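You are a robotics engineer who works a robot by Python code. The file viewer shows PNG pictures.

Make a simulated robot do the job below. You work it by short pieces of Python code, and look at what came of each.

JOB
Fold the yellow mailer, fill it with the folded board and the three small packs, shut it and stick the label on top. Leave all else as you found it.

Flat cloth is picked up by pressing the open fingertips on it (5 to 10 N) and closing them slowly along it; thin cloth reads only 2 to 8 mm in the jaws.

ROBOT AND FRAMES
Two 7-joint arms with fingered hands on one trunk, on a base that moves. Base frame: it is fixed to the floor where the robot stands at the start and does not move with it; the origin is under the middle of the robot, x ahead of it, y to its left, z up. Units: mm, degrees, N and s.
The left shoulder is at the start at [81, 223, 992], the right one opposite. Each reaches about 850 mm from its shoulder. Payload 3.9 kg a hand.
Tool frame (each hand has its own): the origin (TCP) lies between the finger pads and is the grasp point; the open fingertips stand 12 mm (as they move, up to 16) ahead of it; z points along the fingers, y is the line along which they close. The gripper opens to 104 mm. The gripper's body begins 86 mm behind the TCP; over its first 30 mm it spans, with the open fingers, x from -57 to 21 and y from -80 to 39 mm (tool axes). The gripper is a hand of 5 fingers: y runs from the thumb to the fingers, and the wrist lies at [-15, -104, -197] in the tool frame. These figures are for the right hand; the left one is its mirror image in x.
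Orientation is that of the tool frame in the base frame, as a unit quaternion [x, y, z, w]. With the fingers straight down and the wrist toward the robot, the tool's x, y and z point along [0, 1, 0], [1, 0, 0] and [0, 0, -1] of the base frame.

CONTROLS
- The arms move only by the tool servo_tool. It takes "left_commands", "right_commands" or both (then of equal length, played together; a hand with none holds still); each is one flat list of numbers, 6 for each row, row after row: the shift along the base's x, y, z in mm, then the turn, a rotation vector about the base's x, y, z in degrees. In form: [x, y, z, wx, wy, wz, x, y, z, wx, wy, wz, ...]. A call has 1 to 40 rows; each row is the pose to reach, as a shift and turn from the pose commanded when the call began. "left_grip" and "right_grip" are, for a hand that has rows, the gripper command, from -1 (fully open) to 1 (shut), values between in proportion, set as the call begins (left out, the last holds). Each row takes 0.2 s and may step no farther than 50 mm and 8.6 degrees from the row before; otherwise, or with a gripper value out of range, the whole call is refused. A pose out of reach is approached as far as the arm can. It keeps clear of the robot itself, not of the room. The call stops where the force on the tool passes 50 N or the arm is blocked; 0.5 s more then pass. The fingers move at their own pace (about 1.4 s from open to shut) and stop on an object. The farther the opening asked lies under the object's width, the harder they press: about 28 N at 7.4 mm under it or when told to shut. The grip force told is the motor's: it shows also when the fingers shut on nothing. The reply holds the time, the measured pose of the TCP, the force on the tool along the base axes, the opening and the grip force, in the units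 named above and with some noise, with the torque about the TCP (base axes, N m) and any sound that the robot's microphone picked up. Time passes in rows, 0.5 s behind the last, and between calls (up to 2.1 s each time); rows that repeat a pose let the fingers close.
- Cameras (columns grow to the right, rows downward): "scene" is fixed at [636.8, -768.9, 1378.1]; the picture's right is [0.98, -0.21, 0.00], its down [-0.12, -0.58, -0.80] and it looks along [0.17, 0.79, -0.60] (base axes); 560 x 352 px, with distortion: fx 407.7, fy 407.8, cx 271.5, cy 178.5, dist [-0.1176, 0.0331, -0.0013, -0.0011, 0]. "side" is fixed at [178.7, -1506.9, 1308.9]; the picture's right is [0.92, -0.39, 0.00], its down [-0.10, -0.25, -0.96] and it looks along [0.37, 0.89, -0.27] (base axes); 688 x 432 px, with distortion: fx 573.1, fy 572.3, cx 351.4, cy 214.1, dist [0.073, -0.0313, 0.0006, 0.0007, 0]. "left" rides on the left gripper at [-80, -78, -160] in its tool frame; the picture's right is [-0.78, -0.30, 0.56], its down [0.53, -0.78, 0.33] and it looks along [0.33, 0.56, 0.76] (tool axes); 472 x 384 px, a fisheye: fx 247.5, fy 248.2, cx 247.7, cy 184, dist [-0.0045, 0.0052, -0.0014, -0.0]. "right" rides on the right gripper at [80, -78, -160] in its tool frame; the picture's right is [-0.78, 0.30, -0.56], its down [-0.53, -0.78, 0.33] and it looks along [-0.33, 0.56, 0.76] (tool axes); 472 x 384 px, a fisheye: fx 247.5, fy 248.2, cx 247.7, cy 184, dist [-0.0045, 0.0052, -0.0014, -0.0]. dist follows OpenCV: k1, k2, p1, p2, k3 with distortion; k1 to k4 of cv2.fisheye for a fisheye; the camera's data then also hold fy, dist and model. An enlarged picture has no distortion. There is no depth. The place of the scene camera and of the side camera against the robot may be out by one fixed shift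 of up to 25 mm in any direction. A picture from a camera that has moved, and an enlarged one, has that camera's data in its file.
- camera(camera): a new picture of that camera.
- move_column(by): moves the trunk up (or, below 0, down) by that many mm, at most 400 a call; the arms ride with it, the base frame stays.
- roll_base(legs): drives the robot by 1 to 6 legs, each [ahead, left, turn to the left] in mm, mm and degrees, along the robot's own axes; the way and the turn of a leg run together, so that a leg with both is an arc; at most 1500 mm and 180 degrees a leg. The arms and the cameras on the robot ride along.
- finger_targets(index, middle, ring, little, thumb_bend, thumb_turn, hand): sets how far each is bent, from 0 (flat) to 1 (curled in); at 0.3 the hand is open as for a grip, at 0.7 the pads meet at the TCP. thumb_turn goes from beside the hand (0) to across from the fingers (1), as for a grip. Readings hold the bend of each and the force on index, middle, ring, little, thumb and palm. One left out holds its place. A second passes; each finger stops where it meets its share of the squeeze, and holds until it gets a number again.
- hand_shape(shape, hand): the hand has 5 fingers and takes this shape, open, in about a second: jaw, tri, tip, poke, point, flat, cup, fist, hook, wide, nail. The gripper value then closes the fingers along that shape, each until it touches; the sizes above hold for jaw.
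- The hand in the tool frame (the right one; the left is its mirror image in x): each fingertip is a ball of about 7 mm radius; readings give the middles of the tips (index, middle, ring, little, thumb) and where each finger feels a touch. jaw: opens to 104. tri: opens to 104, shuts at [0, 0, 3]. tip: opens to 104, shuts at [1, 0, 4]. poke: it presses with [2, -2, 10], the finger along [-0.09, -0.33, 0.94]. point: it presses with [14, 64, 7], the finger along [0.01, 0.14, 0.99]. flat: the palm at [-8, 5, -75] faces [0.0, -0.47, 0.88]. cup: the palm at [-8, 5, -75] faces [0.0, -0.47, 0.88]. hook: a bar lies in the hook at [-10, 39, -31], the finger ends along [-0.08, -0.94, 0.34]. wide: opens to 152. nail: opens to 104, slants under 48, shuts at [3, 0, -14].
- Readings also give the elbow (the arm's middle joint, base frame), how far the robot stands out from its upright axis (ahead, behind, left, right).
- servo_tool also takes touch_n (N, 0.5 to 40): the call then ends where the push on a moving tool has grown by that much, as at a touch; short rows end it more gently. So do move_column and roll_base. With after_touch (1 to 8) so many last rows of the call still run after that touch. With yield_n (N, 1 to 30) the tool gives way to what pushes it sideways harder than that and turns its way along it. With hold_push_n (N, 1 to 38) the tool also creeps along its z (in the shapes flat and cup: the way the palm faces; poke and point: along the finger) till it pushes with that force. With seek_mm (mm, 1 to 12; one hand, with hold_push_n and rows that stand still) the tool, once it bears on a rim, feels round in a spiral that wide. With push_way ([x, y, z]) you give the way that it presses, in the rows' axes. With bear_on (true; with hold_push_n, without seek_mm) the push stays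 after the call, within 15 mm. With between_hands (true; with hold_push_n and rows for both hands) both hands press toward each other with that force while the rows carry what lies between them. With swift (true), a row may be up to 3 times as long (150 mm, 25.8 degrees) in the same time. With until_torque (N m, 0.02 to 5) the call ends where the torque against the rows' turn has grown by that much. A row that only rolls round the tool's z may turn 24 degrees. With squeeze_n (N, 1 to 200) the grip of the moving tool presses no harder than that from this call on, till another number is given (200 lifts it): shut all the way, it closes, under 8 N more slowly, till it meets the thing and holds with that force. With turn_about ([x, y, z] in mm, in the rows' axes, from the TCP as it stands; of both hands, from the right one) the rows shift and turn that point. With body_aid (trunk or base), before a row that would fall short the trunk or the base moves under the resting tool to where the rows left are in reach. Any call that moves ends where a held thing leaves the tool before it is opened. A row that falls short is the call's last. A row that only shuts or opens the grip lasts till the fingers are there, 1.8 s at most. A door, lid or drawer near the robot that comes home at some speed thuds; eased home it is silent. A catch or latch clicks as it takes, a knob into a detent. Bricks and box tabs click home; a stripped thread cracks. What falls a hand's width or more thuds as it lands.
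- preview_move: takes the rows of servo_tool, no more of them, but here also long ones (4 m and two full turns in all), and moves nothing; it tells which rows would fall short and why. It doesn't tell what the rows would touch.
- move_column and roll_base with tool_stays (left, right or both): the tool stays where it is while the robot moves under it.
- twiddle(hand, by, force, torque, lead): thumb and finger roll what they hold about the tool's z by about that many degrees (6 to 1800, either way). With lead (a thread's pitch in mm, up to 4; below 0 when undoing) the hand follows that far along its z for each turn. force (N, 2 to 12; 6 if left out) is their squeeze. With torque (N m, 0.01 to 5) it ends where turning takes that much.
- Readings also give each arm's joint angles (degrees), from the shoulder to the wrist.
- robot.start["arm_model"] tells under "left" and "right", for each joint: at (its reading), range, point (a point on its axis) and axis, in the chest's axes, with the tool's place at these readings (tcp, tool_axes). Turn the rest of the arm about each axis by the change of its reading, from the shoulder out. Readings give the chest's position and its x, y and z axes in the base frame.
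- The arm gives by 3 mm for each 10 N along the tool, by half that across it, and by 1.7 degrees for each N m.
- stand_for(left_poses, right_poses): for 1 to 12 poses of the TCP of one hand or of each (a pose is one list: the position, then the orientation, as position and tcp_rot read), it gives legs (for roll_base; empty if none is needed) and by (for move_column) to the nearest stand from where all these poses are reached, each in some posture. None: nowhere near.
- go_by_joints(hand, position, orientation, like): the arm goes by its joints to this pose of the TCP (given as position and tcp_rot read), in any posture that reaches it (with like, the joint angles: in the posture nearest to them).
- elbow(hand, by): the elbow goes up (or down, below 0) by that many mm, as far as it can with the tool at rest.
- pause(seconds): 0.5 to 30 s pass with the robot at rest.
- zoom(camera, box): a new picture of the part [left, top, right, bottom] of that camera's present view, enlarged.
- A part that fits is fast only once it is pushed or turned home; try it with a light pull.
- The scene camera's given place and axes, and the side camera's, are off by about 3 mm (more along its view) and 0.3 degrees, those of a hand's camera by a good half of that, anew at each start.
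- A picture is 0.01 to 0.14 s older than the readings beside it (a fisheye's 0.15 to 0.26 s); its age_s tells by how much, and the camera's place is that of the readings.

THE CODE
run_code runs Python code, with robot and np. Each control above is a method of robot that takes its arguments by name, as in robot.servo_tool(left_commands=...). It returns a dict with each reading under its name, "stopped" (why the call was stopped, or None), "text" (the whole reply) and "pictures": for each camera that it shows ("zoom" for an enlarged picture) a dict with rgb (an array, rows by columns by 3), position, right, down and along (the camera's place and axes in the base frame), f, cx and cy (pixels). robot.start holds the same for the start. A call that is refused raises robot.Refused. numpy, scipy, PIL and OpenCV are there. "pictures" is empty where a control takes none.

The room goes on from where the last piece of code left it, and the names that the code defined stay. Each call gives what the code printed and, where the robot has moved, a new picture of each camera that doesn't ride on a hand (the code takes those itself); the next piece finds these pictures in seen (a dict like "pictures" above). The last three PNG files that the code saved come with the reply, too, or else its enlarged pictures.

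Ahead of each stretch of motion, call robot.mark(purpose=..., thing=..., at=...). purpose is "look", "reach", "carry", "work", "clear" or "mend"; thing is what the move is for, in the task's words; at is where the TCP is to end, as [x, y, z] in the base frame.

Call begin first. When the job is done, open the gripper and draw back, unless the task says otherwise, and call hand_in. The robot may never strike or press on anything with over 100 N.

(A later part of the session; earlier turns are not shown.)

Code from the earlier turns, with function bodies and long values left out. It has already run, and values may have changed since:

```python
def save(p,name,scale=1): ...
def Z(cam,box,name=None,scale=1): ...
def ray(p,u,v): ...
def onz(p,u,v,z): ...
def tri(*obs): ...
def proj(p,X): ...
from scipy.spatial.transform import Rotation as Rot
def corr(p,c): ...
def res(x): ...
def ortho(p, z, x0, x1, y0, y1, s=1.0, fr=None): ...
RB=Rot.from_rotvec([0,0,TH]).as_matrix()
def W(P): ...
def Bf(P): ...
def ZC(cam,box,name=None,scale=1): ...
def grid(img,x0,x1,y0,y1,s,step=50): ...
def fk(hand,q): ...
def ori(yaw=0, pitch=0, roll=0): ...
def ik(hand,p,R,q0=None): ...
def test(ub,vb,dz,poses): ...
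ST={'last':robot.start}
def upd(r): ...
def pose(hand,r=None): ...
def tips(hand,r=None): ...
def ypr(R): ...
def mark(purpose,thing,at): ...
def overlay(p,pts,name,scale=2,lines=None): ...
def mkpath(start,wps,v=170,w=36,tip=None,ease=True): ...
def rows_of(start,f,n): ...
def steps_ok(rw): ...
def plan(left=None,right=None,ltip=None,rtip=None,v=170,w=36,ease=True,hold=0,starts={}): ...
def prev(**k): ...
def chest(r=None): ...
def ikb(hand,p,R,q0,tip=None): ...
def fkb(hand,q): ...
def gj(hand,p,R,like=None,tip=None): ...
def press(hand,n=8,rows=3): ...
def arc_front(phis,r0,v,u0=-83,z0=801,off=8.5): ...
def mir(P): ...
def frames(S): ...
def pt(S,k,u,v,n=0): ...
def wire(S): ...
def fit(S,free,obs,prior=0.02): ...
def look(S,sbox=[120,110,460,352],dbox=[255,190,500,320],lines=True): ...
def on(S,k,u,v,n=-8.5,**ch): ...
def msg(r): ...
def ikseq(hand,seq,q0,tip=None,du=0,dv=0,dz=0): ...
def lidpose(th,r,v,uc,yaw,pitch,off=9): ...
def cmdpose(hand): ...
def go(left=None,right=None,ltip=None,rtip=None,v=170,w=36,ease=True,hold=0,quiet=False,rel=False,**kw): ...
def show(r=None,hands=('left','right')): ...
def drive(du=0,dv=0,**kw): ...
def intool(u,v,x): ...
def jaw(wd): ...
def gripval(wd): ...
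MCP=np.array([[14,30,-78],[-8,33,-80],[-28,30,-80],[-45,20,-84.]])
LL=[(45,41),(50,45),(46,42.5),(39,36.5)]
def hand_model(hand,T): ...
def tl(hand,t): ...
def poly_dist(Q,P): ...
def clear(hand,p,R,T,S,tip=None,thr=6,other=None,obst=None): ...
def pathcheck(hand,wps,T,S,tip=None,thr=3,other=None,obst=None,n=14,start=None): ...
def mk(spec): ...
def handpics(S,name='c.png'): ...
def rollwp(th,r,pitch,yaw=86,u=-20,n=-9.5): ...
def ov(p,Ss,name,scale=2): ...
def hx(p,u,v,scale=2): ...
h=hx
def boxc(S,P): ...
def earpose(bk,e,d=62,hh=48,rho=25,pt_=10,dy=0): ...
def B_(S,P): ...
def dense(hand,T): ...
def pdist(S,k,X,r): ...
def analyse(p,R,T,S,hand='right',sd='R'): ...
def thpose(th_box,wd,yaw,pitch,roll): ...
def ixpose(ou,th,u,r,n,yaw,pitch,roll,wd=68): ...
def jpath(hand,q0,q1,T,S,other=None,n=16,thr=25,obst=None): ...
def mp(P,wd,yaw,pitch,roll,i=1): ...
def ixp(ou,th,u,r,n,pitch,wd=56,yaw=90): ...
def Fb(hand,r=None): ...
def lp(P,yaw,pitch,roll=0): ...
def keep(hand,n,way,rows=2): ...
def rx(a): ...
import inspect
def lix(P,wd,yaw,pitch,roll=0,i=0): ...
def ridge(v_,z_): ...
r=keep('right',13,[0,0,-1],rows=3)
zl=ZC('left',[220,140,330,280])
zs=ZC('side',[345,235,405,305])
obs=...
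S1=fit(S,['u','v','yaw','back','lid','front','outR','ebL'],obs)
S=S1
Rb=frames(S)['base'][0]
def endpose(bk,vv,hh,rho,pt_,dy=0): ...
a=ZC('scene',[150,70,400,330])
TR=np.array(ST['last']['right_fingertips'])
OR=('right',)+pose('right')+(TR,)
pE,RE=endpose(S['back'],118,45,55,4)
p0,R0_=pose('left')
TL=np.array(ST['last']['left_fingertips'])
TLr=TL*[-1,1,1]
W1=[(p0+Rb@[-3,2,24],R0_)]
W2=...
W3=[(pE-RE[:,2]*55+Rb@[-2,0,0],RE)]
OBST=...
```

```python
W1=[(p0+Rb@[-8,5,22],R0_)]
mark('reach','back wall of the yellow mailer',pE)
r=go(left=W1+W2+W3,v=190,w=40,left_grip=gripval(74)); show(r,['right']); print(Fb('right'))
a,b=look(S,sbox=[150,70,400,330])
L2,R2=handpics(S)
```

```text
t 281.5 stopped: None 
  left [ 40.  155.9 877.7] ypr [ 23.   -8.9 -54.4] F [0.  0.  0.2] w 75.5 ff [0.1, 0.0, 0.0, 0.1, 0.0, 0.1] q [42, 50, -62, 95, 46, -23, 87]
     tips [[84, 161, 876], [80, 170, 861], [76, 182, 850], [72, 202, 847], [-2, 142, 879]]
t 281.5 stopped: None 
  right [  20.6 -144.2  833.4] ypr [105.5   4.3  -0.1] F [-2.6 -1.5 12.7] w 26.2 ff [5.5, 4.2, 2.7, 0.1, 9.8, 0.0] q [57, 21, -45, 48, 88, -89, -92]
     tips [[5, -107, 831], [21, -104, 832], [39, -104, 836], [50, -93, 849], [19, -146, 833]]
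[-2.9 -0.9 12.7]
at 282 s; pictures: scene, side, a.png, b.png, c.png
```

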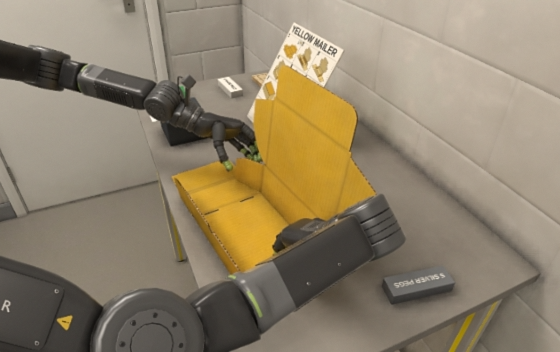

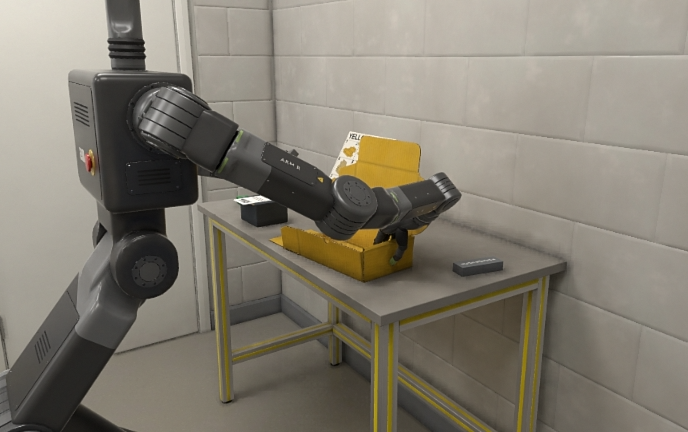

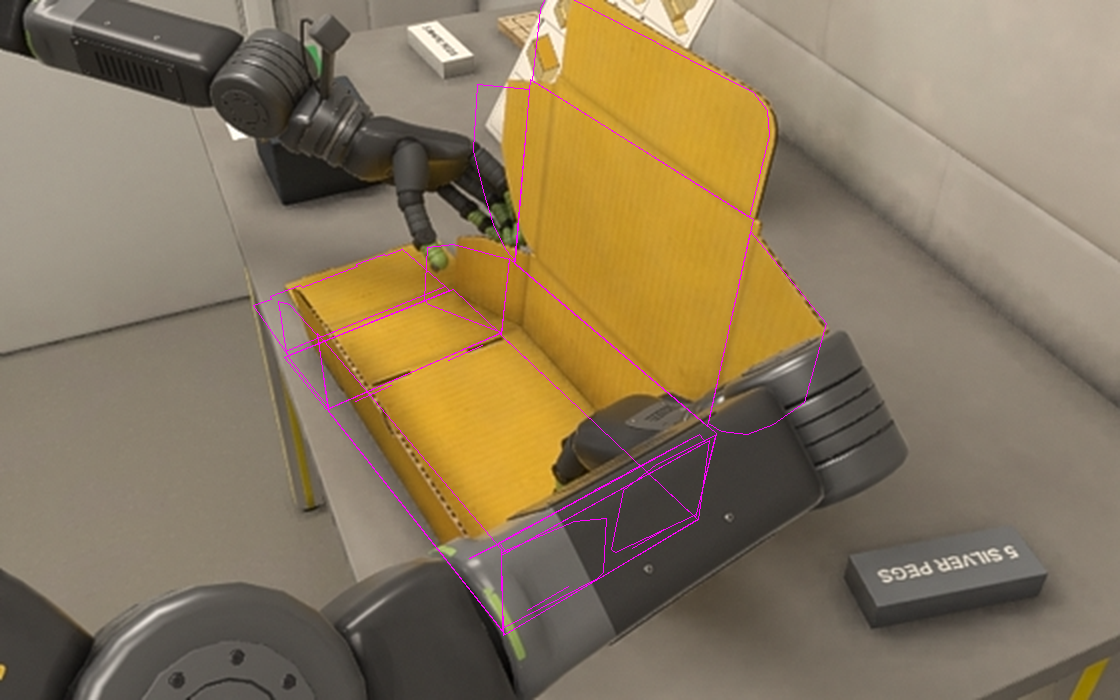

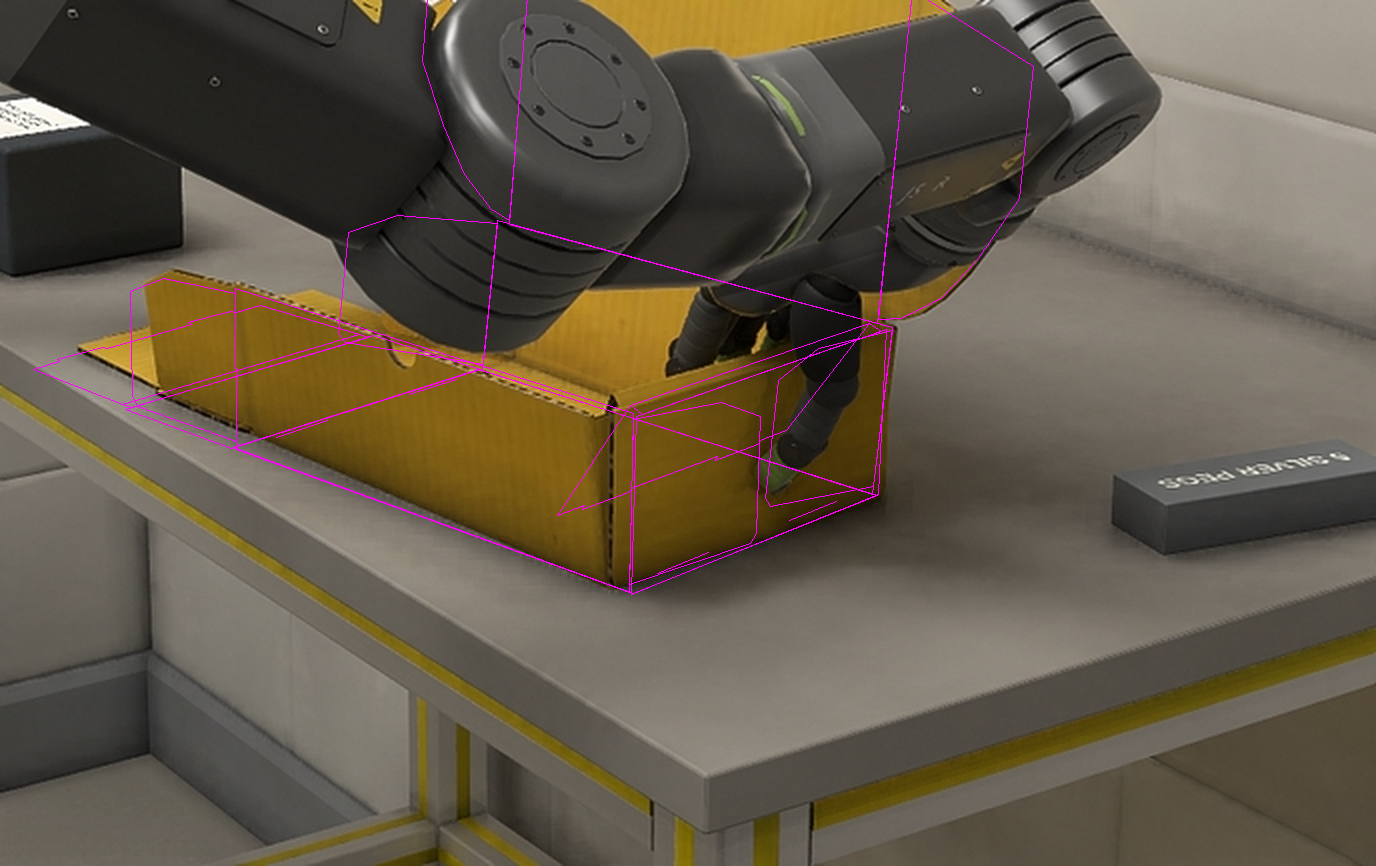

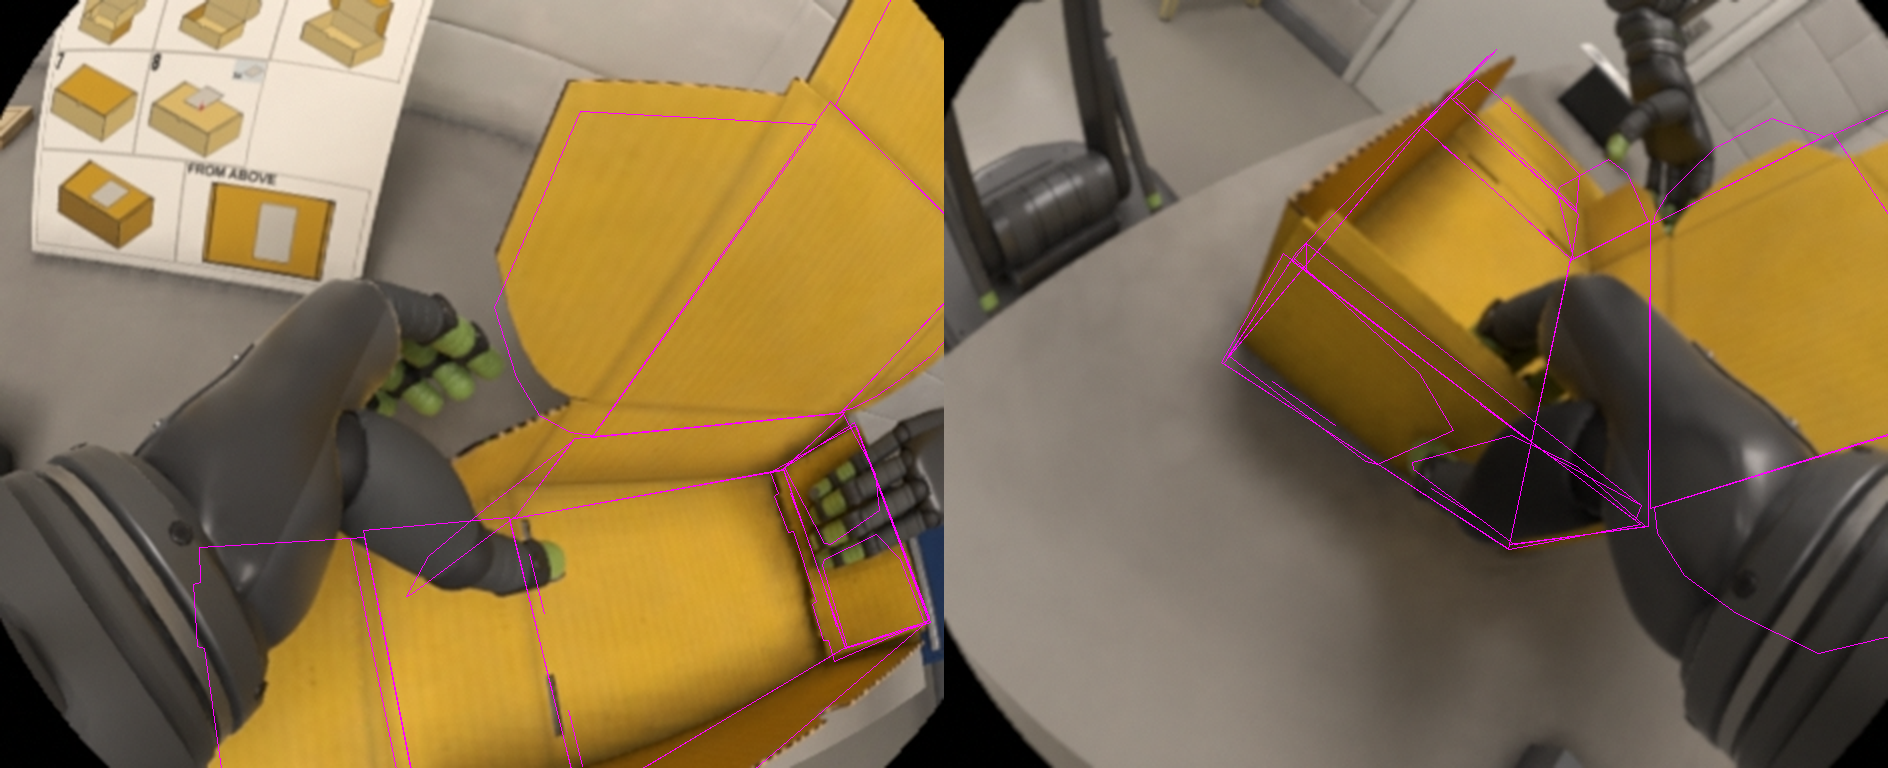

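```python
zs=ZC('side',[345,235,405,305]); overlay(zs,None,'b.png',2,None)
obs=[(h(b,613,590),'outR',(-82.5,-128,-1)),(h(b,614,414),'outR',(-82.5,-207,0)),(h(b,600,414),'front',(-160,-125.5,0)),(h(b,79,350),'inL',(-76,289.5,0)),(h(b,144,283),'efL',(-142,203,0)),(h(b,884,489),'outR',(82.5,-128,-1)),
(h(a,286,287),'inL',(-76,289.5,0)),(h(a,485,344),'base',(43.5,122,1.3)),(h(a,391,379),'base',(-43.5,122,1.3)),(h(a,828,333),'wR',(288,-187,0)),(h(a,508,81),'wL',(288,187,0)),(h(a,755,220),'lid',(319,-117,0)),(h(a,459,239),'ebL',(142,203,0)),
(h(L2,568,82),'wL',(288,187,0)),(h(L2,497,256),'wL',(230,187,0)),(h(L2,554,705),'base',(-43.5,122,1.3)),(h(L2,570,402),'back',(159,125.5,0)),(h(R2,1288-944,204),'front',(-160,-125.5,0)),(h(R2,1240-944,343),'outR',(-82.5,-128,-1)),(h(R2,1515-944,58),'efL',(-142,203,0))]
S1=fit(S,['u','v','yaw','back','lid','front','outR','ebL'],obs)
ov(a,S1,'a.png'); L2,R2=handpics(S1)
```

```text
rms 1.71 {'u': -2.1, 'v': -12.9, 'yaw': 7.6, 'front': 82.4, 'back': 84.7, 'lid': -1.3, 'z': 0, 'tuck': -2, 'wR': 1.6, 'ebR': 90, 'efR': 87.2, 'outR': 89.7, 'rollR': 145, 'ebL': 22.0, 'tilt': 0, 'roll': 0}
at 282 s; pictures: b.png, a.png, c.png
```

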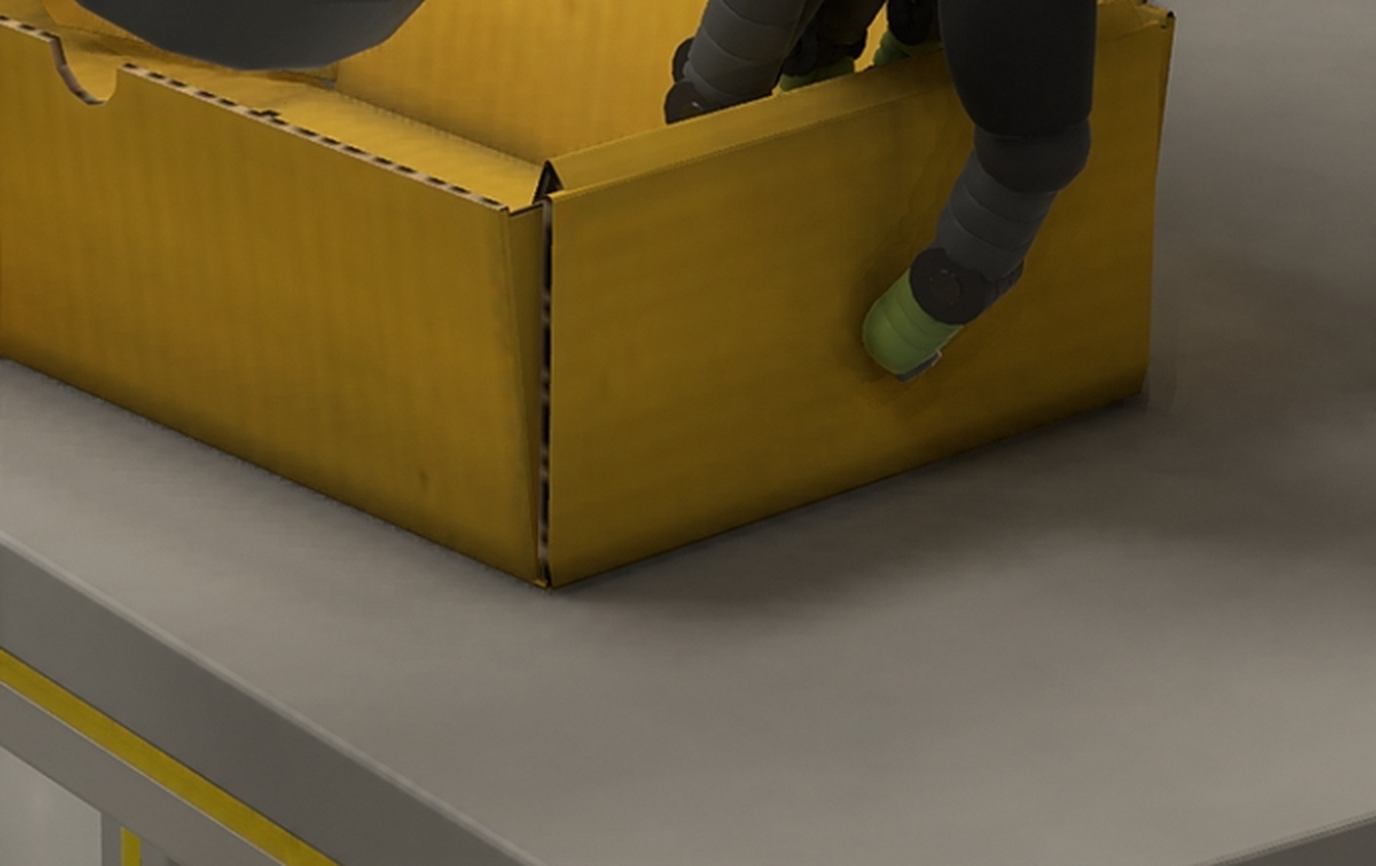

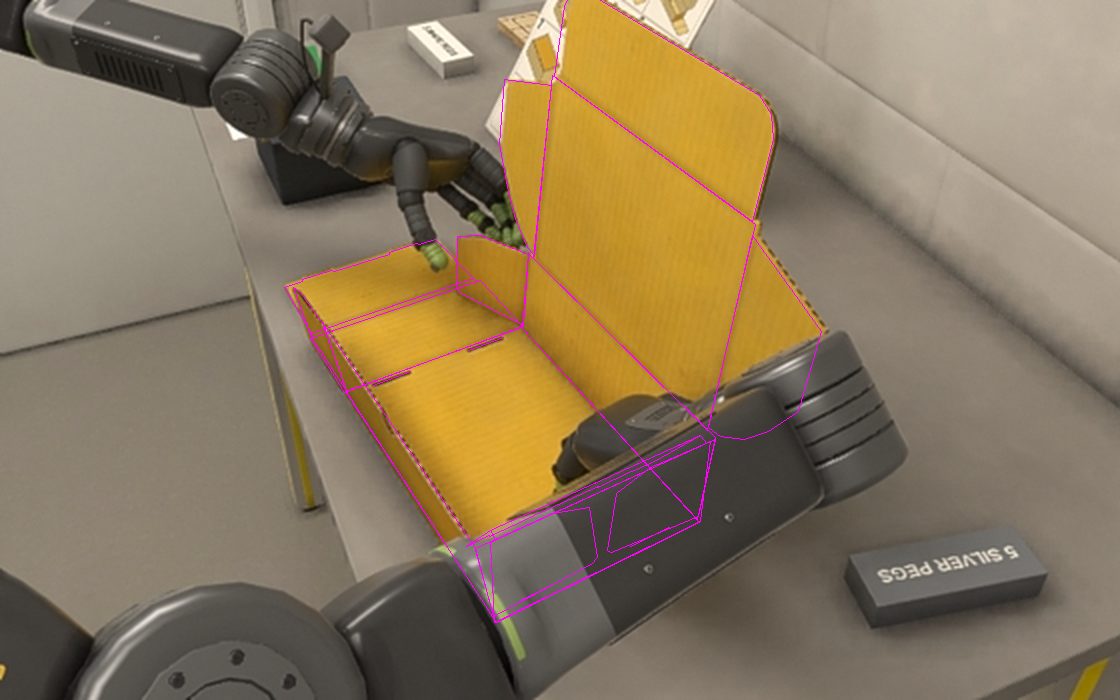

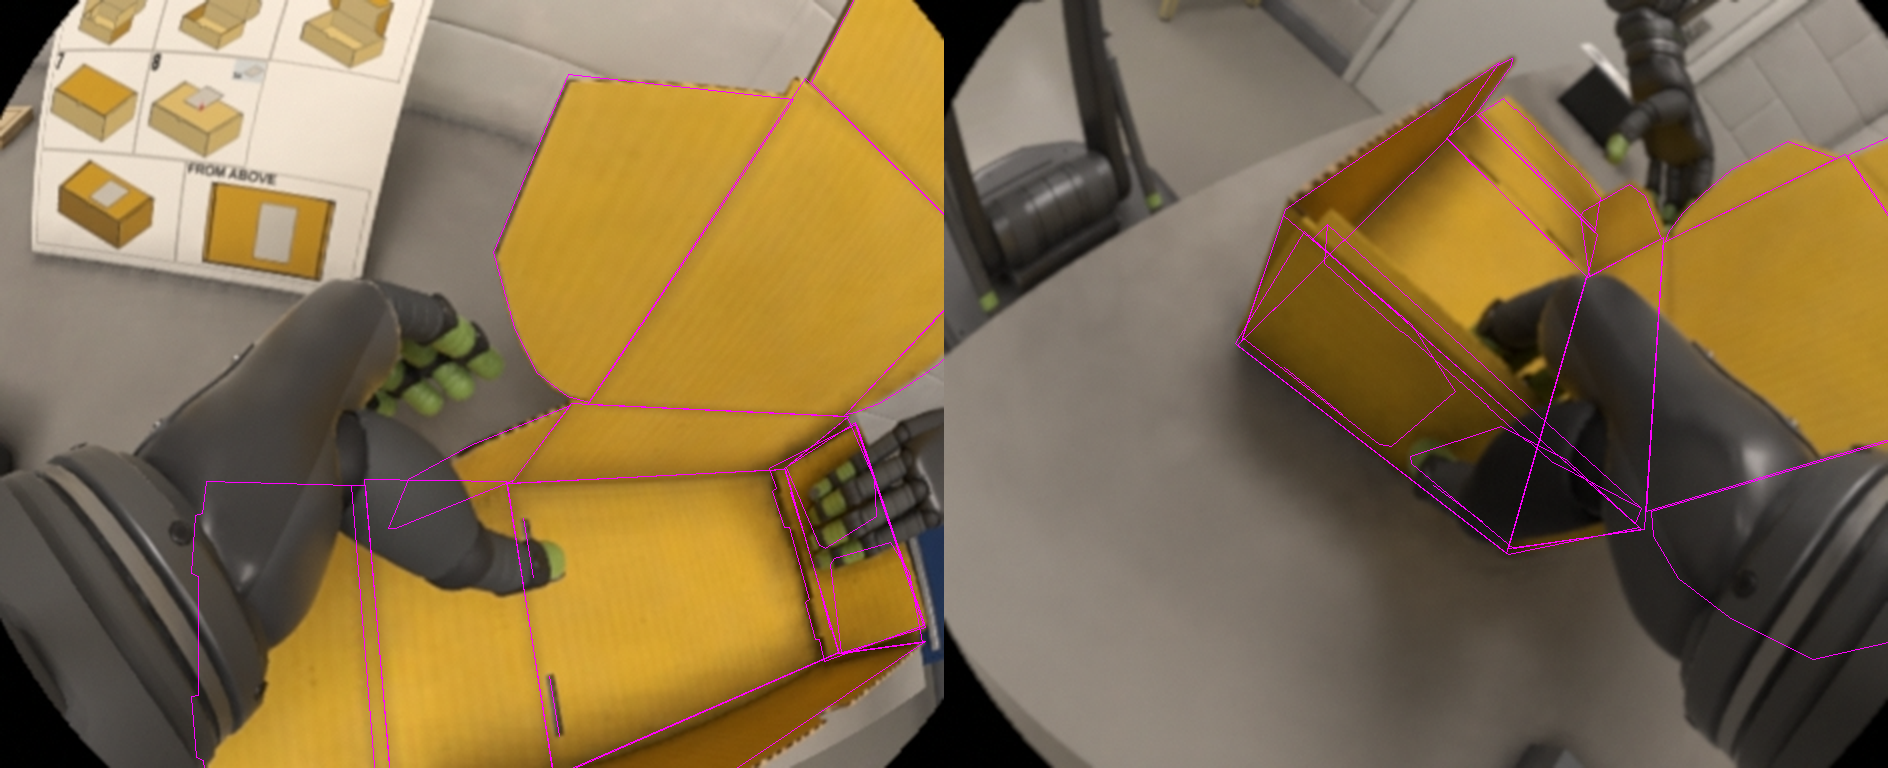

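```python
S=dict(S1,back=84,lid=-0.7); Rb=frames(S)['base'][0]; vb=RB@Rb[:,1]; ub=RB@Rb[:,0]
mark('reach','left ears of the yellow mailer: hold both walls upright',B_(S,(0,143,60)))
r=upd(robot.hand_shape(shape='wide',hand='left')); show(r); print(r['left_fingertips'],r['left_bend'],r['left_width'],Fb('right'))
TW=np.array(r['left_fingertips']); print(MCP,LL)
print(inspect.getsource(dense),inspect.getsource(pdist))
L2,R2=handpics(S); a=ZC('scene',[190,90,300,200]); 
X,rr,N=hand_model('left',TW*[-1,1,1]); p0,R0_=pose('left'); overlay(a,X@R0_.T+p0,'a.png',2,None)
```

```text
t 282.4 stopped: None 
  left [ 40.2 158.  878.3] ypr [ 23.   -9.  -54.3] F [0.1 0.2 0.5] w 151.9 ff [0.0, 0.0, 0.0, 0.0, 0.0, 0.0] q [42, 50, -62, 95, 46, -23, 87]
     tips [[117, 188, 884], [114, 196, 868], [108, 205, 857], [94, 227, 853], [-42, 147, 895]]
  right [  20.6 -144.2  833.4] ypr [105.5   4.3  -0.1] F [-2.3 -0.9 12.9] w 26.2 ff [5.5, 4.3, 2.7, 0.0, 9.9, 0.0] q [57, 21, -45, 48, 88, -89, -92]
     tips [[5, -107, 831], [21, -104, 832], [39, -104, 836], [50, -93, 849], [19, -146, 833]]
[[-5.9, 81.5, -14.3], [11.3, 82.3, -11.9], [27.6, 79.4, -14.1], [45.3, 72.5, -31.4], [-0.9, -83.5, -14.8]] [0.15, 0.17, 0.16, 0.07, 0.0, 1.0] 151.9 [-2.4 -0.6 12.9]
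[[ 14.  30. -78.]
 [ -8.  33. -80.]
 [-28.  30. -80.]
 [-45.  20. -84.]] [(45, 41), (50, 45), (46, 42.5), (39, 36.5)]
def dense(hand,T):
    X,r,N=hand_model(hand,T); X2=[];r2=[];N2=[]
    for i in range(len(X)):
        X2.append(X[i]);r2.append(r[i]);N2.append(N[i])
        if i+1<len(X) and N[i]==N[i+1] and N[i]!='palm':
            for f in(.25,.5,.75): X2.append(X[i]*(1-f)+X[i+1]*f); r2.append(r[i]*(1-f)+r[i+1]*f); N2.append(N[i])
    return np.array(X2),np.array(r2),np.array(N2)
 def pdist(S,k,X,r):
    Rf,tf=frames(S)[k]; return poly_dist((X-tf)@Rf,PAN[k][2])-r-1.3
at 282 s; pictures: scene, side, c.png, a.png
```

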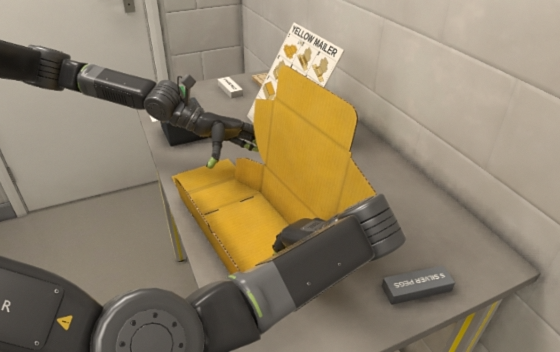

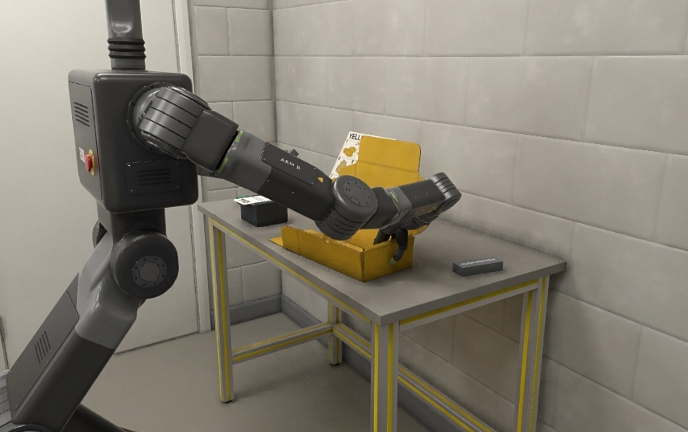

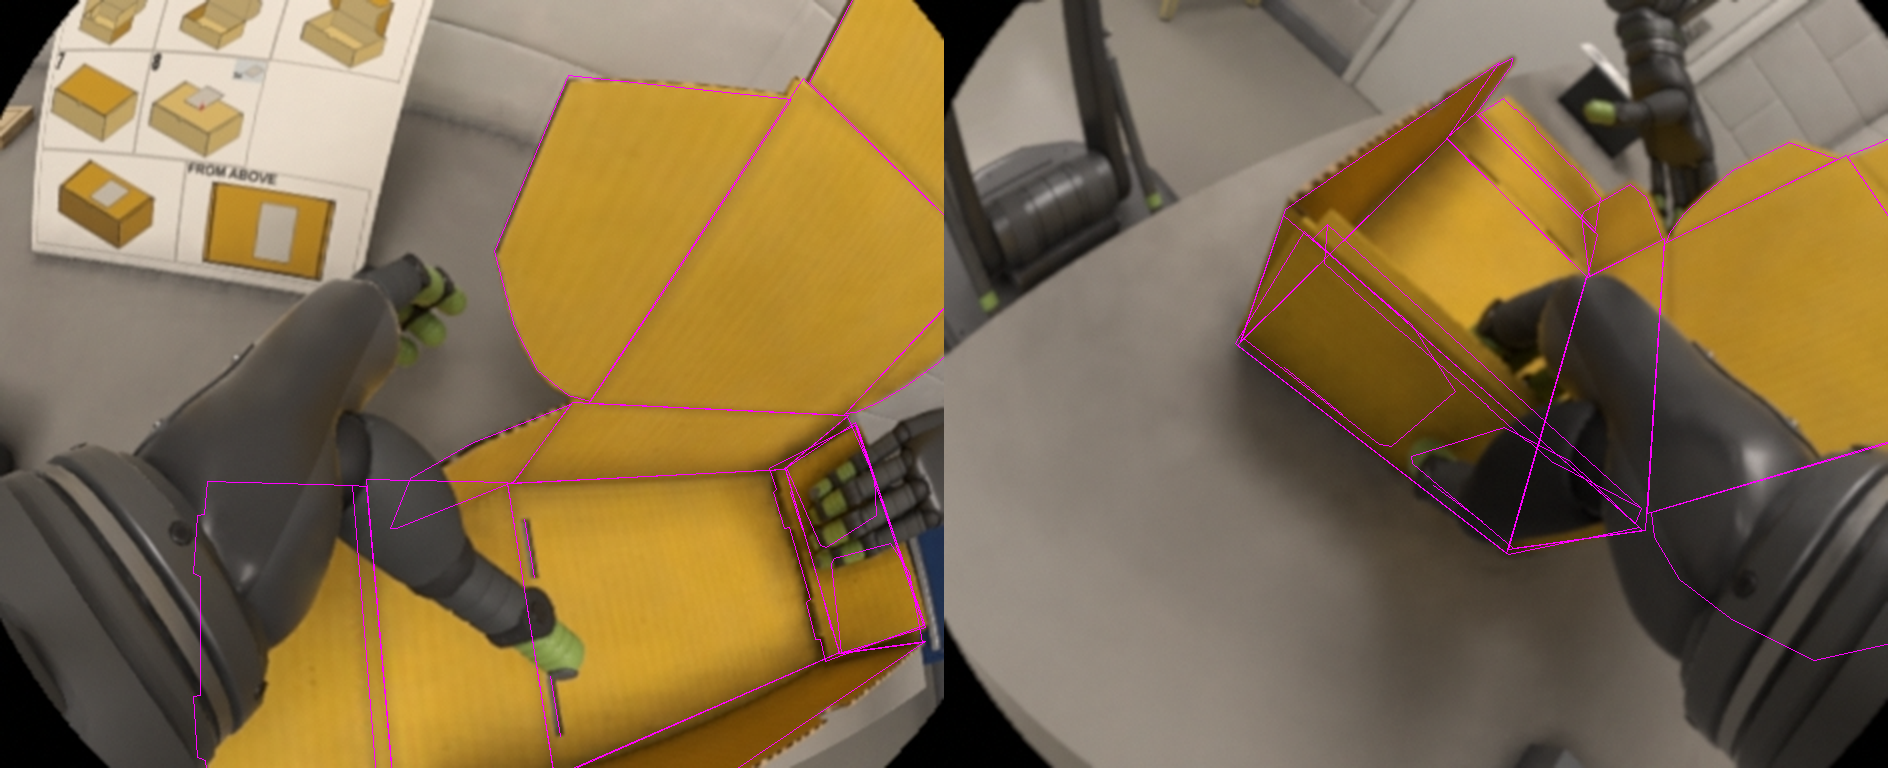

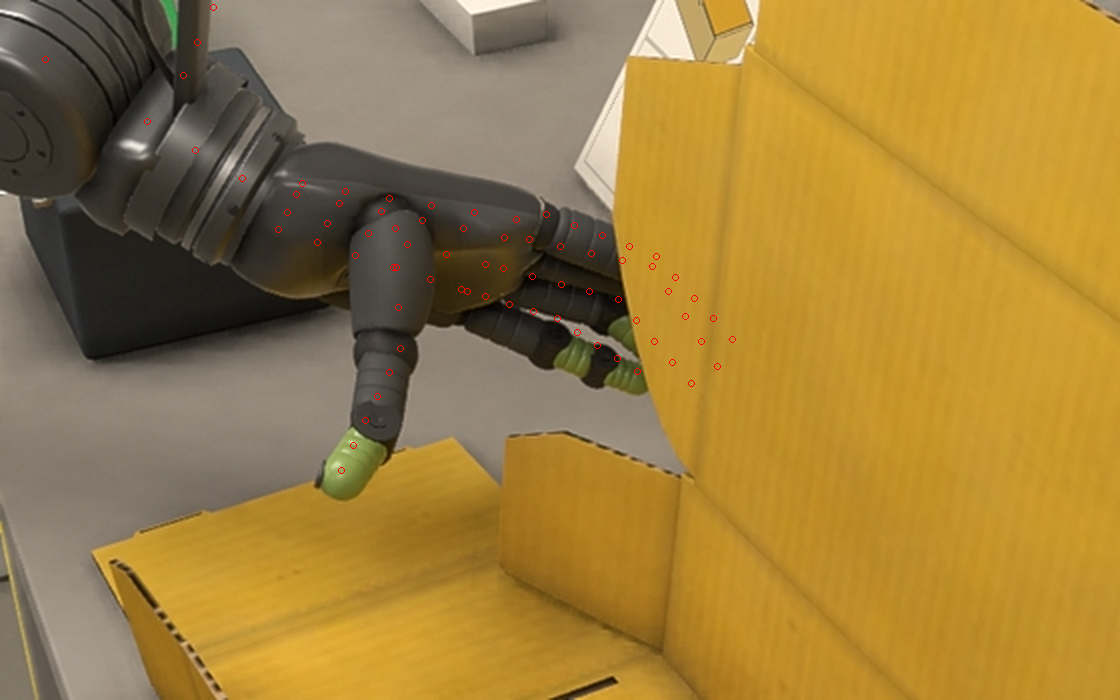

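```python
TWr=TW*[-1,1,1]
def earang(p,R,T,S,hand='left',sd='L'):
    X,r,N=dense(hand,T); X=X@R.T+p; th_=np.array([n.startswith('thumb') for n in N]); fi=np.array([n[:3] in('ind','mid','rin','lit') for n in N]); out=[]
    for k,m,wall in (('ef'+sd,th_,'front'),('eb'+sd,fi,'back')):
        res=None
        for e in np.arange(100,-20,-1.):
            s=dict(S,**{k:e}); d=pdist(s,k,X[m],r[m])
            if d.min()<0:
                Rf,tf=frames(s)[k]; c=(X[m][d.argmin()]-tf)@Rf; res=(int(e),'d %.0f h %.0f'%(abs(c[1])-125.5,abs(c[0])-81.5),str(N[m][d.argmin()])); break
        out.append((k,res,'wall %.1f'%pdist(S,wall,X[m],r[m]).min()))
    return out
def wp_(u,v,ztip,yaw=0,pitch=0,roll=0):
    R=ori(yaw+S['yaw'],pitch,roll); return B_(S,(u,v,ztip))-R@np.array([0,0,-14.5]),R
for fr in (83,89):
  s=dict(S,front=fr,back=fr)
  for u,v,z,yaw,roll in ((-1,142,68,0,0),(-3,142,68,0,0),(-3,142,72,0,0),(-3,146,68,0,0),(-3,142,68,0,-15),(-3,139,70,0,-15),(-3,150,66,0,-15)):
    p,R=wp_(u,v,z,yaw,0,roll); print(fr,(u,v,z,yaw,roll),earang(p,R,TWr,s),clear('left',p,R,TWr,dict(s,efL=80,ebL=80),thr=5))
ikseq('left',[wp_(-3,142,68,0,0,0),wp_(-3,142,68,0,0,-15),wp_(-15,200,62,8,0,-15)],ST['last']['left_joint angles'])
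```

```text
83 (-1, 142, 68, 0, 0) [('efL', (76, 'd 24 h 78', 'thumb2'), 'wall 7.2'), ('ebL', (87, 'd 15 h 76', 'index2'), 'wall 5.3')] efL/thumb2 1, ebL/index2 -2
83 (-3, 142, 68, 0, 0) [('efL', (74, 'd 22 h 79', 'thumb2'), 'wall 6.7'), ('ebL', (88, 'd 16 h 76', 'index2'), 'wall 6.7')] efL/thumb2 2, ebL/index2 -3
83 (-3, 142, 72, 0, 0) [('efL', (68, 'd 19 h 80', 'thumb2'), 'wall 6.8'), ('ebL', (85, 'd 16 h 78', 'index2'), 'wall 7.0')] efL/thumb2 3, ebL/index2 -1
83 (-3, 146, 68, 0, 0) [('efL', (66, 'd 27 h 80', 'thumb2'), 'wall 10.6'), ('ebL', (75, 'd 20 h 78', 'index2'), 'wall 9.6')] ebL/index2 1
83 (-3, 142, 68, 0, -15) [('efL', (67, 'd 24 h 79', 'thumb2'), 'wall 6.8'), ('ebL', (80, 'd 13 h 68', 'index2'), 'wall 6.9')] efL/thumb2 5, ebL/index2 -0
83 (-3, 139, 70, 0, -15) [('efL', (73, 'd 18 h 78', 'thumb2'), 'wall 3.9'), ('ebL', (95, 'd 11 h 70', 'index2'), 'wall 5.2')] front/thumb2 4, efL/thumb2 2, ebL/index2 -3
83 (-3, 150, 66, 0, -15) [('efL', (54, 'd 34 h 80', 'thumb2'), 'wall 14.6'), ('ebL', (58, 'd 24 h 75', 'index2'), 'wall 13.0')] 
89 (-1, 142, 68, 0, 0) [('efL', (67, 'd 17 h 80', 'thumb2'), 'wall 6.0'), ('ebL', (84, 'd 7 h 77', 'index2'), 'wall 1.9')] back/index2 2, efL/thumb2 3, ebL/index2 -1, wL/middle2 -4
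89 (-3, 142, 68, 0, 0) [('efL', (64, 'd 16 h 80', 'thumb2'), 'wall 5.7'), ('ebL', (85, 'd 9 h 77', 'index2'), 'wall 2.6')] back/index2 2, efL/thumb2 3, ebL/index2 -1, wL/middle2 -2
89 (-3, 142, 72, 0, 0) [('efL', (53, 'd 14 h 81', 'thumb2'), 'wall 5.7'), ('ebL', (80, 'd 8 h 76', 'index2'), 'wall 2.6')] back/index2 2, efL/thumb2 5, ebL/index2 1, wL/middle2 -2
89 (-3, 146, 68, 0, 0) [('efL', (52, 'd 21 h 82', 'thumb2'), 'wall 9.7'), ('ebL', (64, 'd 13 h 77', 'index2'), 'wall 6.4')] ebL/index2 3, wL/middle2 -2
89 (-3, 142, 68, 0, -15) [('efL', (54, 'd 19 h 80', 'thumb2'), 'wall 6.7'), ('ebL', (71, 'd 10 h 74', 'index2'), 'wall 2.7')] back/index2 3, ebL/index2 1, wL/middle1 -1
89 (-3, 139, 70, 0, -15) [('efL', (60, 'd 13 h 79', 'thumb2'), 'wall 3.7'), ('ebL', (100, 'd 3 h 71', 'index2'), 'wall 0.0')] front/thumb2 4, back/index2 -0, efL/thumb2 3, ebL/index2 -2, wL/middle2 -1
89 (-3, 150, 66, 0, -15) [('efL', (42, 'd 28 h 80', 'thumb2'), 'wall 14.7'), ('ebL', (45, 'd 20 h 77', 'index2'), 'wall 10.4')] wL/middle1 4
   [-24. 127. 854.] [ 62.  35. -83. 106.  28. -80.  82.] err 0.0 mg 34 [-250.  406. 1076.]
   [-23. 124. 855.] [ 49.  41. -68. 109.  27. -68.  80.] err 0.0 mg 35 [-296.  432. 1039.]
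   [-42. 180. 849.] [ 41.  48. -62. 114.  23. -70.  84.] err 0.0 mg 29 [-336.  462. 1034.]
at 282 s; pictures: none, as the robot has not moved
```

```python
WA=[wp_(40,210,98,9,-4,-42),wp_(-26,198,104,6,6,-26),wp_(-30,190,74,6,7,-24)]
WB=[wp_(-3,188,72,6,6,-24),wp_(-2,177,66,3,0,-24),wp_(-3,155,68,1,0,-24)]
pathcheck('left',WA,TWr,S,thr=6,obst=OBST,n=24)
f,_=mkpath(WA[-1],WB,170,36,None,False)
for i in range(0,11):
    p,R=f(i/10); ea=earang(p,R,TWr,S); print(i,boxc(S,p+TW[[0,4]]@R.T).round().tolist(),[x[1] for x in ea],clear('left',p,R,TWr,dict(S,efL=100,ebL=100),thr=7))
s=dict(S,front=89,back=89)
for v_ in (155,150,146,143):
    p,R=wp_(-3,v_,68,1,0,-24); print(v_,earang(p,R,TWr,s),clear('left',p,R,TWr,dict(s,efL=100,ebL=100),thr=7))
prev(left=WA+WB)
```

```text
left path: ['24/24: efL/thumb2 2']
0 [[51.0, 197.0, 85.0], [-112.0, 177.0, 65.0]] [(-3, 'd 56 h 78', 'thumb2'), None] 
1 [[63.0, 196.0, 84.0], [-100.0, 176.0, 65.0]] [(11, 'd 56 h 78', 'thumb2'), None] 
2 [[73.0, 195.0, 83.0], [-90.0, 175.0, 65.0]] [(22, 'd 57 h 77', 'thumb2'), None] 
3 [[78.0, 195.0, 82.0], [-85.0, 175.0, 65.0]] [(27, 'd 58 h 76', 'thumb2'), None] 
4 [[79.0, 192.0, 79.0], [-85.0, 176.0, 65.0]] [(26, 'd 59 h 76', 'thumb2'), None] 
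5 [[79.0, 189.0, 76.0], [-85.0, 176.0, 65.0]] [(27, 'd 59 h 75', 'thumb2'), (13, 'd 64 h 75', 'index2')] 
6 [[79.0, 184.0, 72.0], [-85.0, 175.0, 65.0]] [(29, 'd 59 h 77', 'thumb2'), (18, 'd 59 h 74', 'index2')] 
7 [[80.0, 178.0, 69.0], [-85.0, 173.0, 66.0]] [(31, 'd 57 h 77', 'thumb2'), (21, 'd 56 h 75', 'index2')] 
8 [[80.0, 172.0, 68.0], [-86.0, 169.0, 67.0]] [(34, 'd 55 h 79', 'thumb2'), (25, 'd 50 h 76', 'index2')] 
9 [[79.0, 162.0, 69.0], [-86.0, 162.0, 67.0]] [(38, 'd 48 h 79', 'thumb2'), (31, 'd 41 h 77', 'index2')] 
10 [[79.0, 151.0, 70.0], [-86.0, 153.0, 69.0]] [(46, 'd 38 h 79', 'thumb2'), (43, 'd 30 h 76', 'index2')] 
155 [('efL', (32, 'd 32 h 80', 'thumb2'), 'wall 18.3'), ('ebL', (32, 'd 27 h 77', 'index2'), 'wall 17.0')] wL/index2 6
150 [('efL', (38, 'd 27 h 80', 'thumb2'), 'wall 13.4'), ('ebL', (39, 'd 22 h 77', 'index2'), 'wall 12.1')] wL/index2 4
146 [('efL', (44, 'd 23 h 80', 'thumb2'), 'wall 9.4'), ('ebL', (47, 'd 17 h 75', 'index2'), 'wall 8.2')] wL/index2 3
143 [('efL', (50, 'd 20 h 80', 'thumb2'), 'wall 6.5'), ('ebL', (56, 'd 13 h 75', 'index2'), 'wall 5.3')] front/thumb2 6, back/index2 5, efL/thumb2 6, ebL/index2 5, wL/index2 3
10 rows: every row is in reach
left fingertips at the last pose, as now bent (base frame): [[770.0, -40.0, 870.0], [765.0, -27.0, 861.0], [757.0, -12.0, 856.0], [742.0, 7.0, 866.0], [611.0, -90.0, 869.0]]
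at 282 s; pictures: scene, side
```

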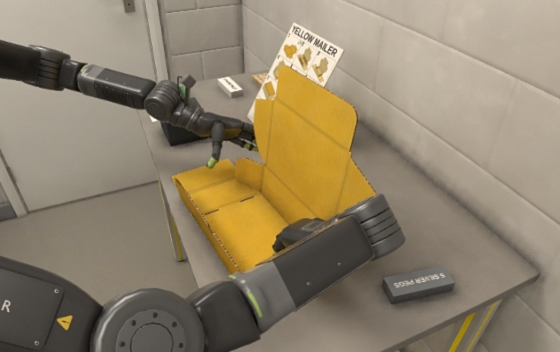

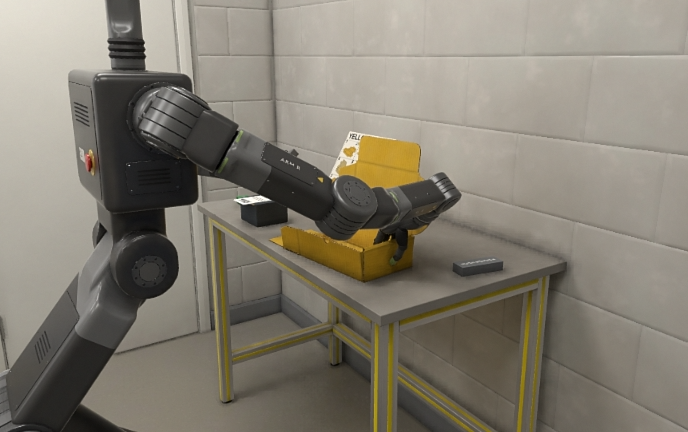

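```python
WA=[wp_(40,210,98,9,-4,-42),wp_(-28,198,104,6,6,-26),wp_(-34,190,73,6,7,-24)]
mark('reach','left ears of the yellow mailer: hold both walls upright',WB[-1][0])
r=go(left=WA,v=150)
r=go(left=WB,v=60); show(r,['right']); msg(r); print(Fb('left'),Fb('right'))
S=dict(S,efL=45,ebL=43)
a,b=look(S,sbox=[150,70,400,330])
L2,R2=handpics(S)
```

```text
t 284.5 stopped: None 
  left [-58.3 167.  860.5] ypr [ 14.    6.8 -24.3] F [ 0.8  0.6 -0.6] w 152.2 ff [0.1, 0.1, 0.0, 0.0, 0.0, 0.0] q [38, 53, -66, 121, 11, -62, 98]
     tips [[18, 190, 885], [16, 206, 877], [10, 222, 874], [-2, 244, 884], [-141, 148, 865]]
t 286.6 stopped: None 
  left [-24.7 136.6 857. ] ypr [  8.5  -0.2 -23.9] F [0.  3.4 2.4] w 152.2 ff [1.0, 0.1, 0.2, 0.0, 2.9, 0.0] q [48, 47, -68, 110, 29, -56, 84]
     tips [[58, 149, 873], [56, 164, 865], [52, 181, 861], [44, 205, 872], [-109, 131, 873]]
t 286.6 stopped: None 
  right [  20.6 -144.3  833.1] ypr [105.4   4.3  -0.2] F [-1.1 -0.7 13.4] w 26.2 ff [5.2, 4.0, 2.7, 0.0, 10.1, 0.0] q [57, 20, -45, 48, 88, -89, -92]
     tips [[5, -107, 831], [22, -105, 832], [39, -104, 836], [50, -93, 849], [20, -145, 833]]
['left_touch: [[-8.9, 75.4, -19.1], -, -, -, [0.4, -61.7, -20.2]]', 'right_touch: [[5.6, 34.6, 7.1], [-9.8, 33.0, 5.9], [-27.1, 29.3, 1.7], -, [1.0, 3.7, 0.8]]']
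[0.5 3.3 2.4] [-1.1 -0.6 13.4]
at 287 s; pictures: scene, side, a.png, b.png, c.png
```

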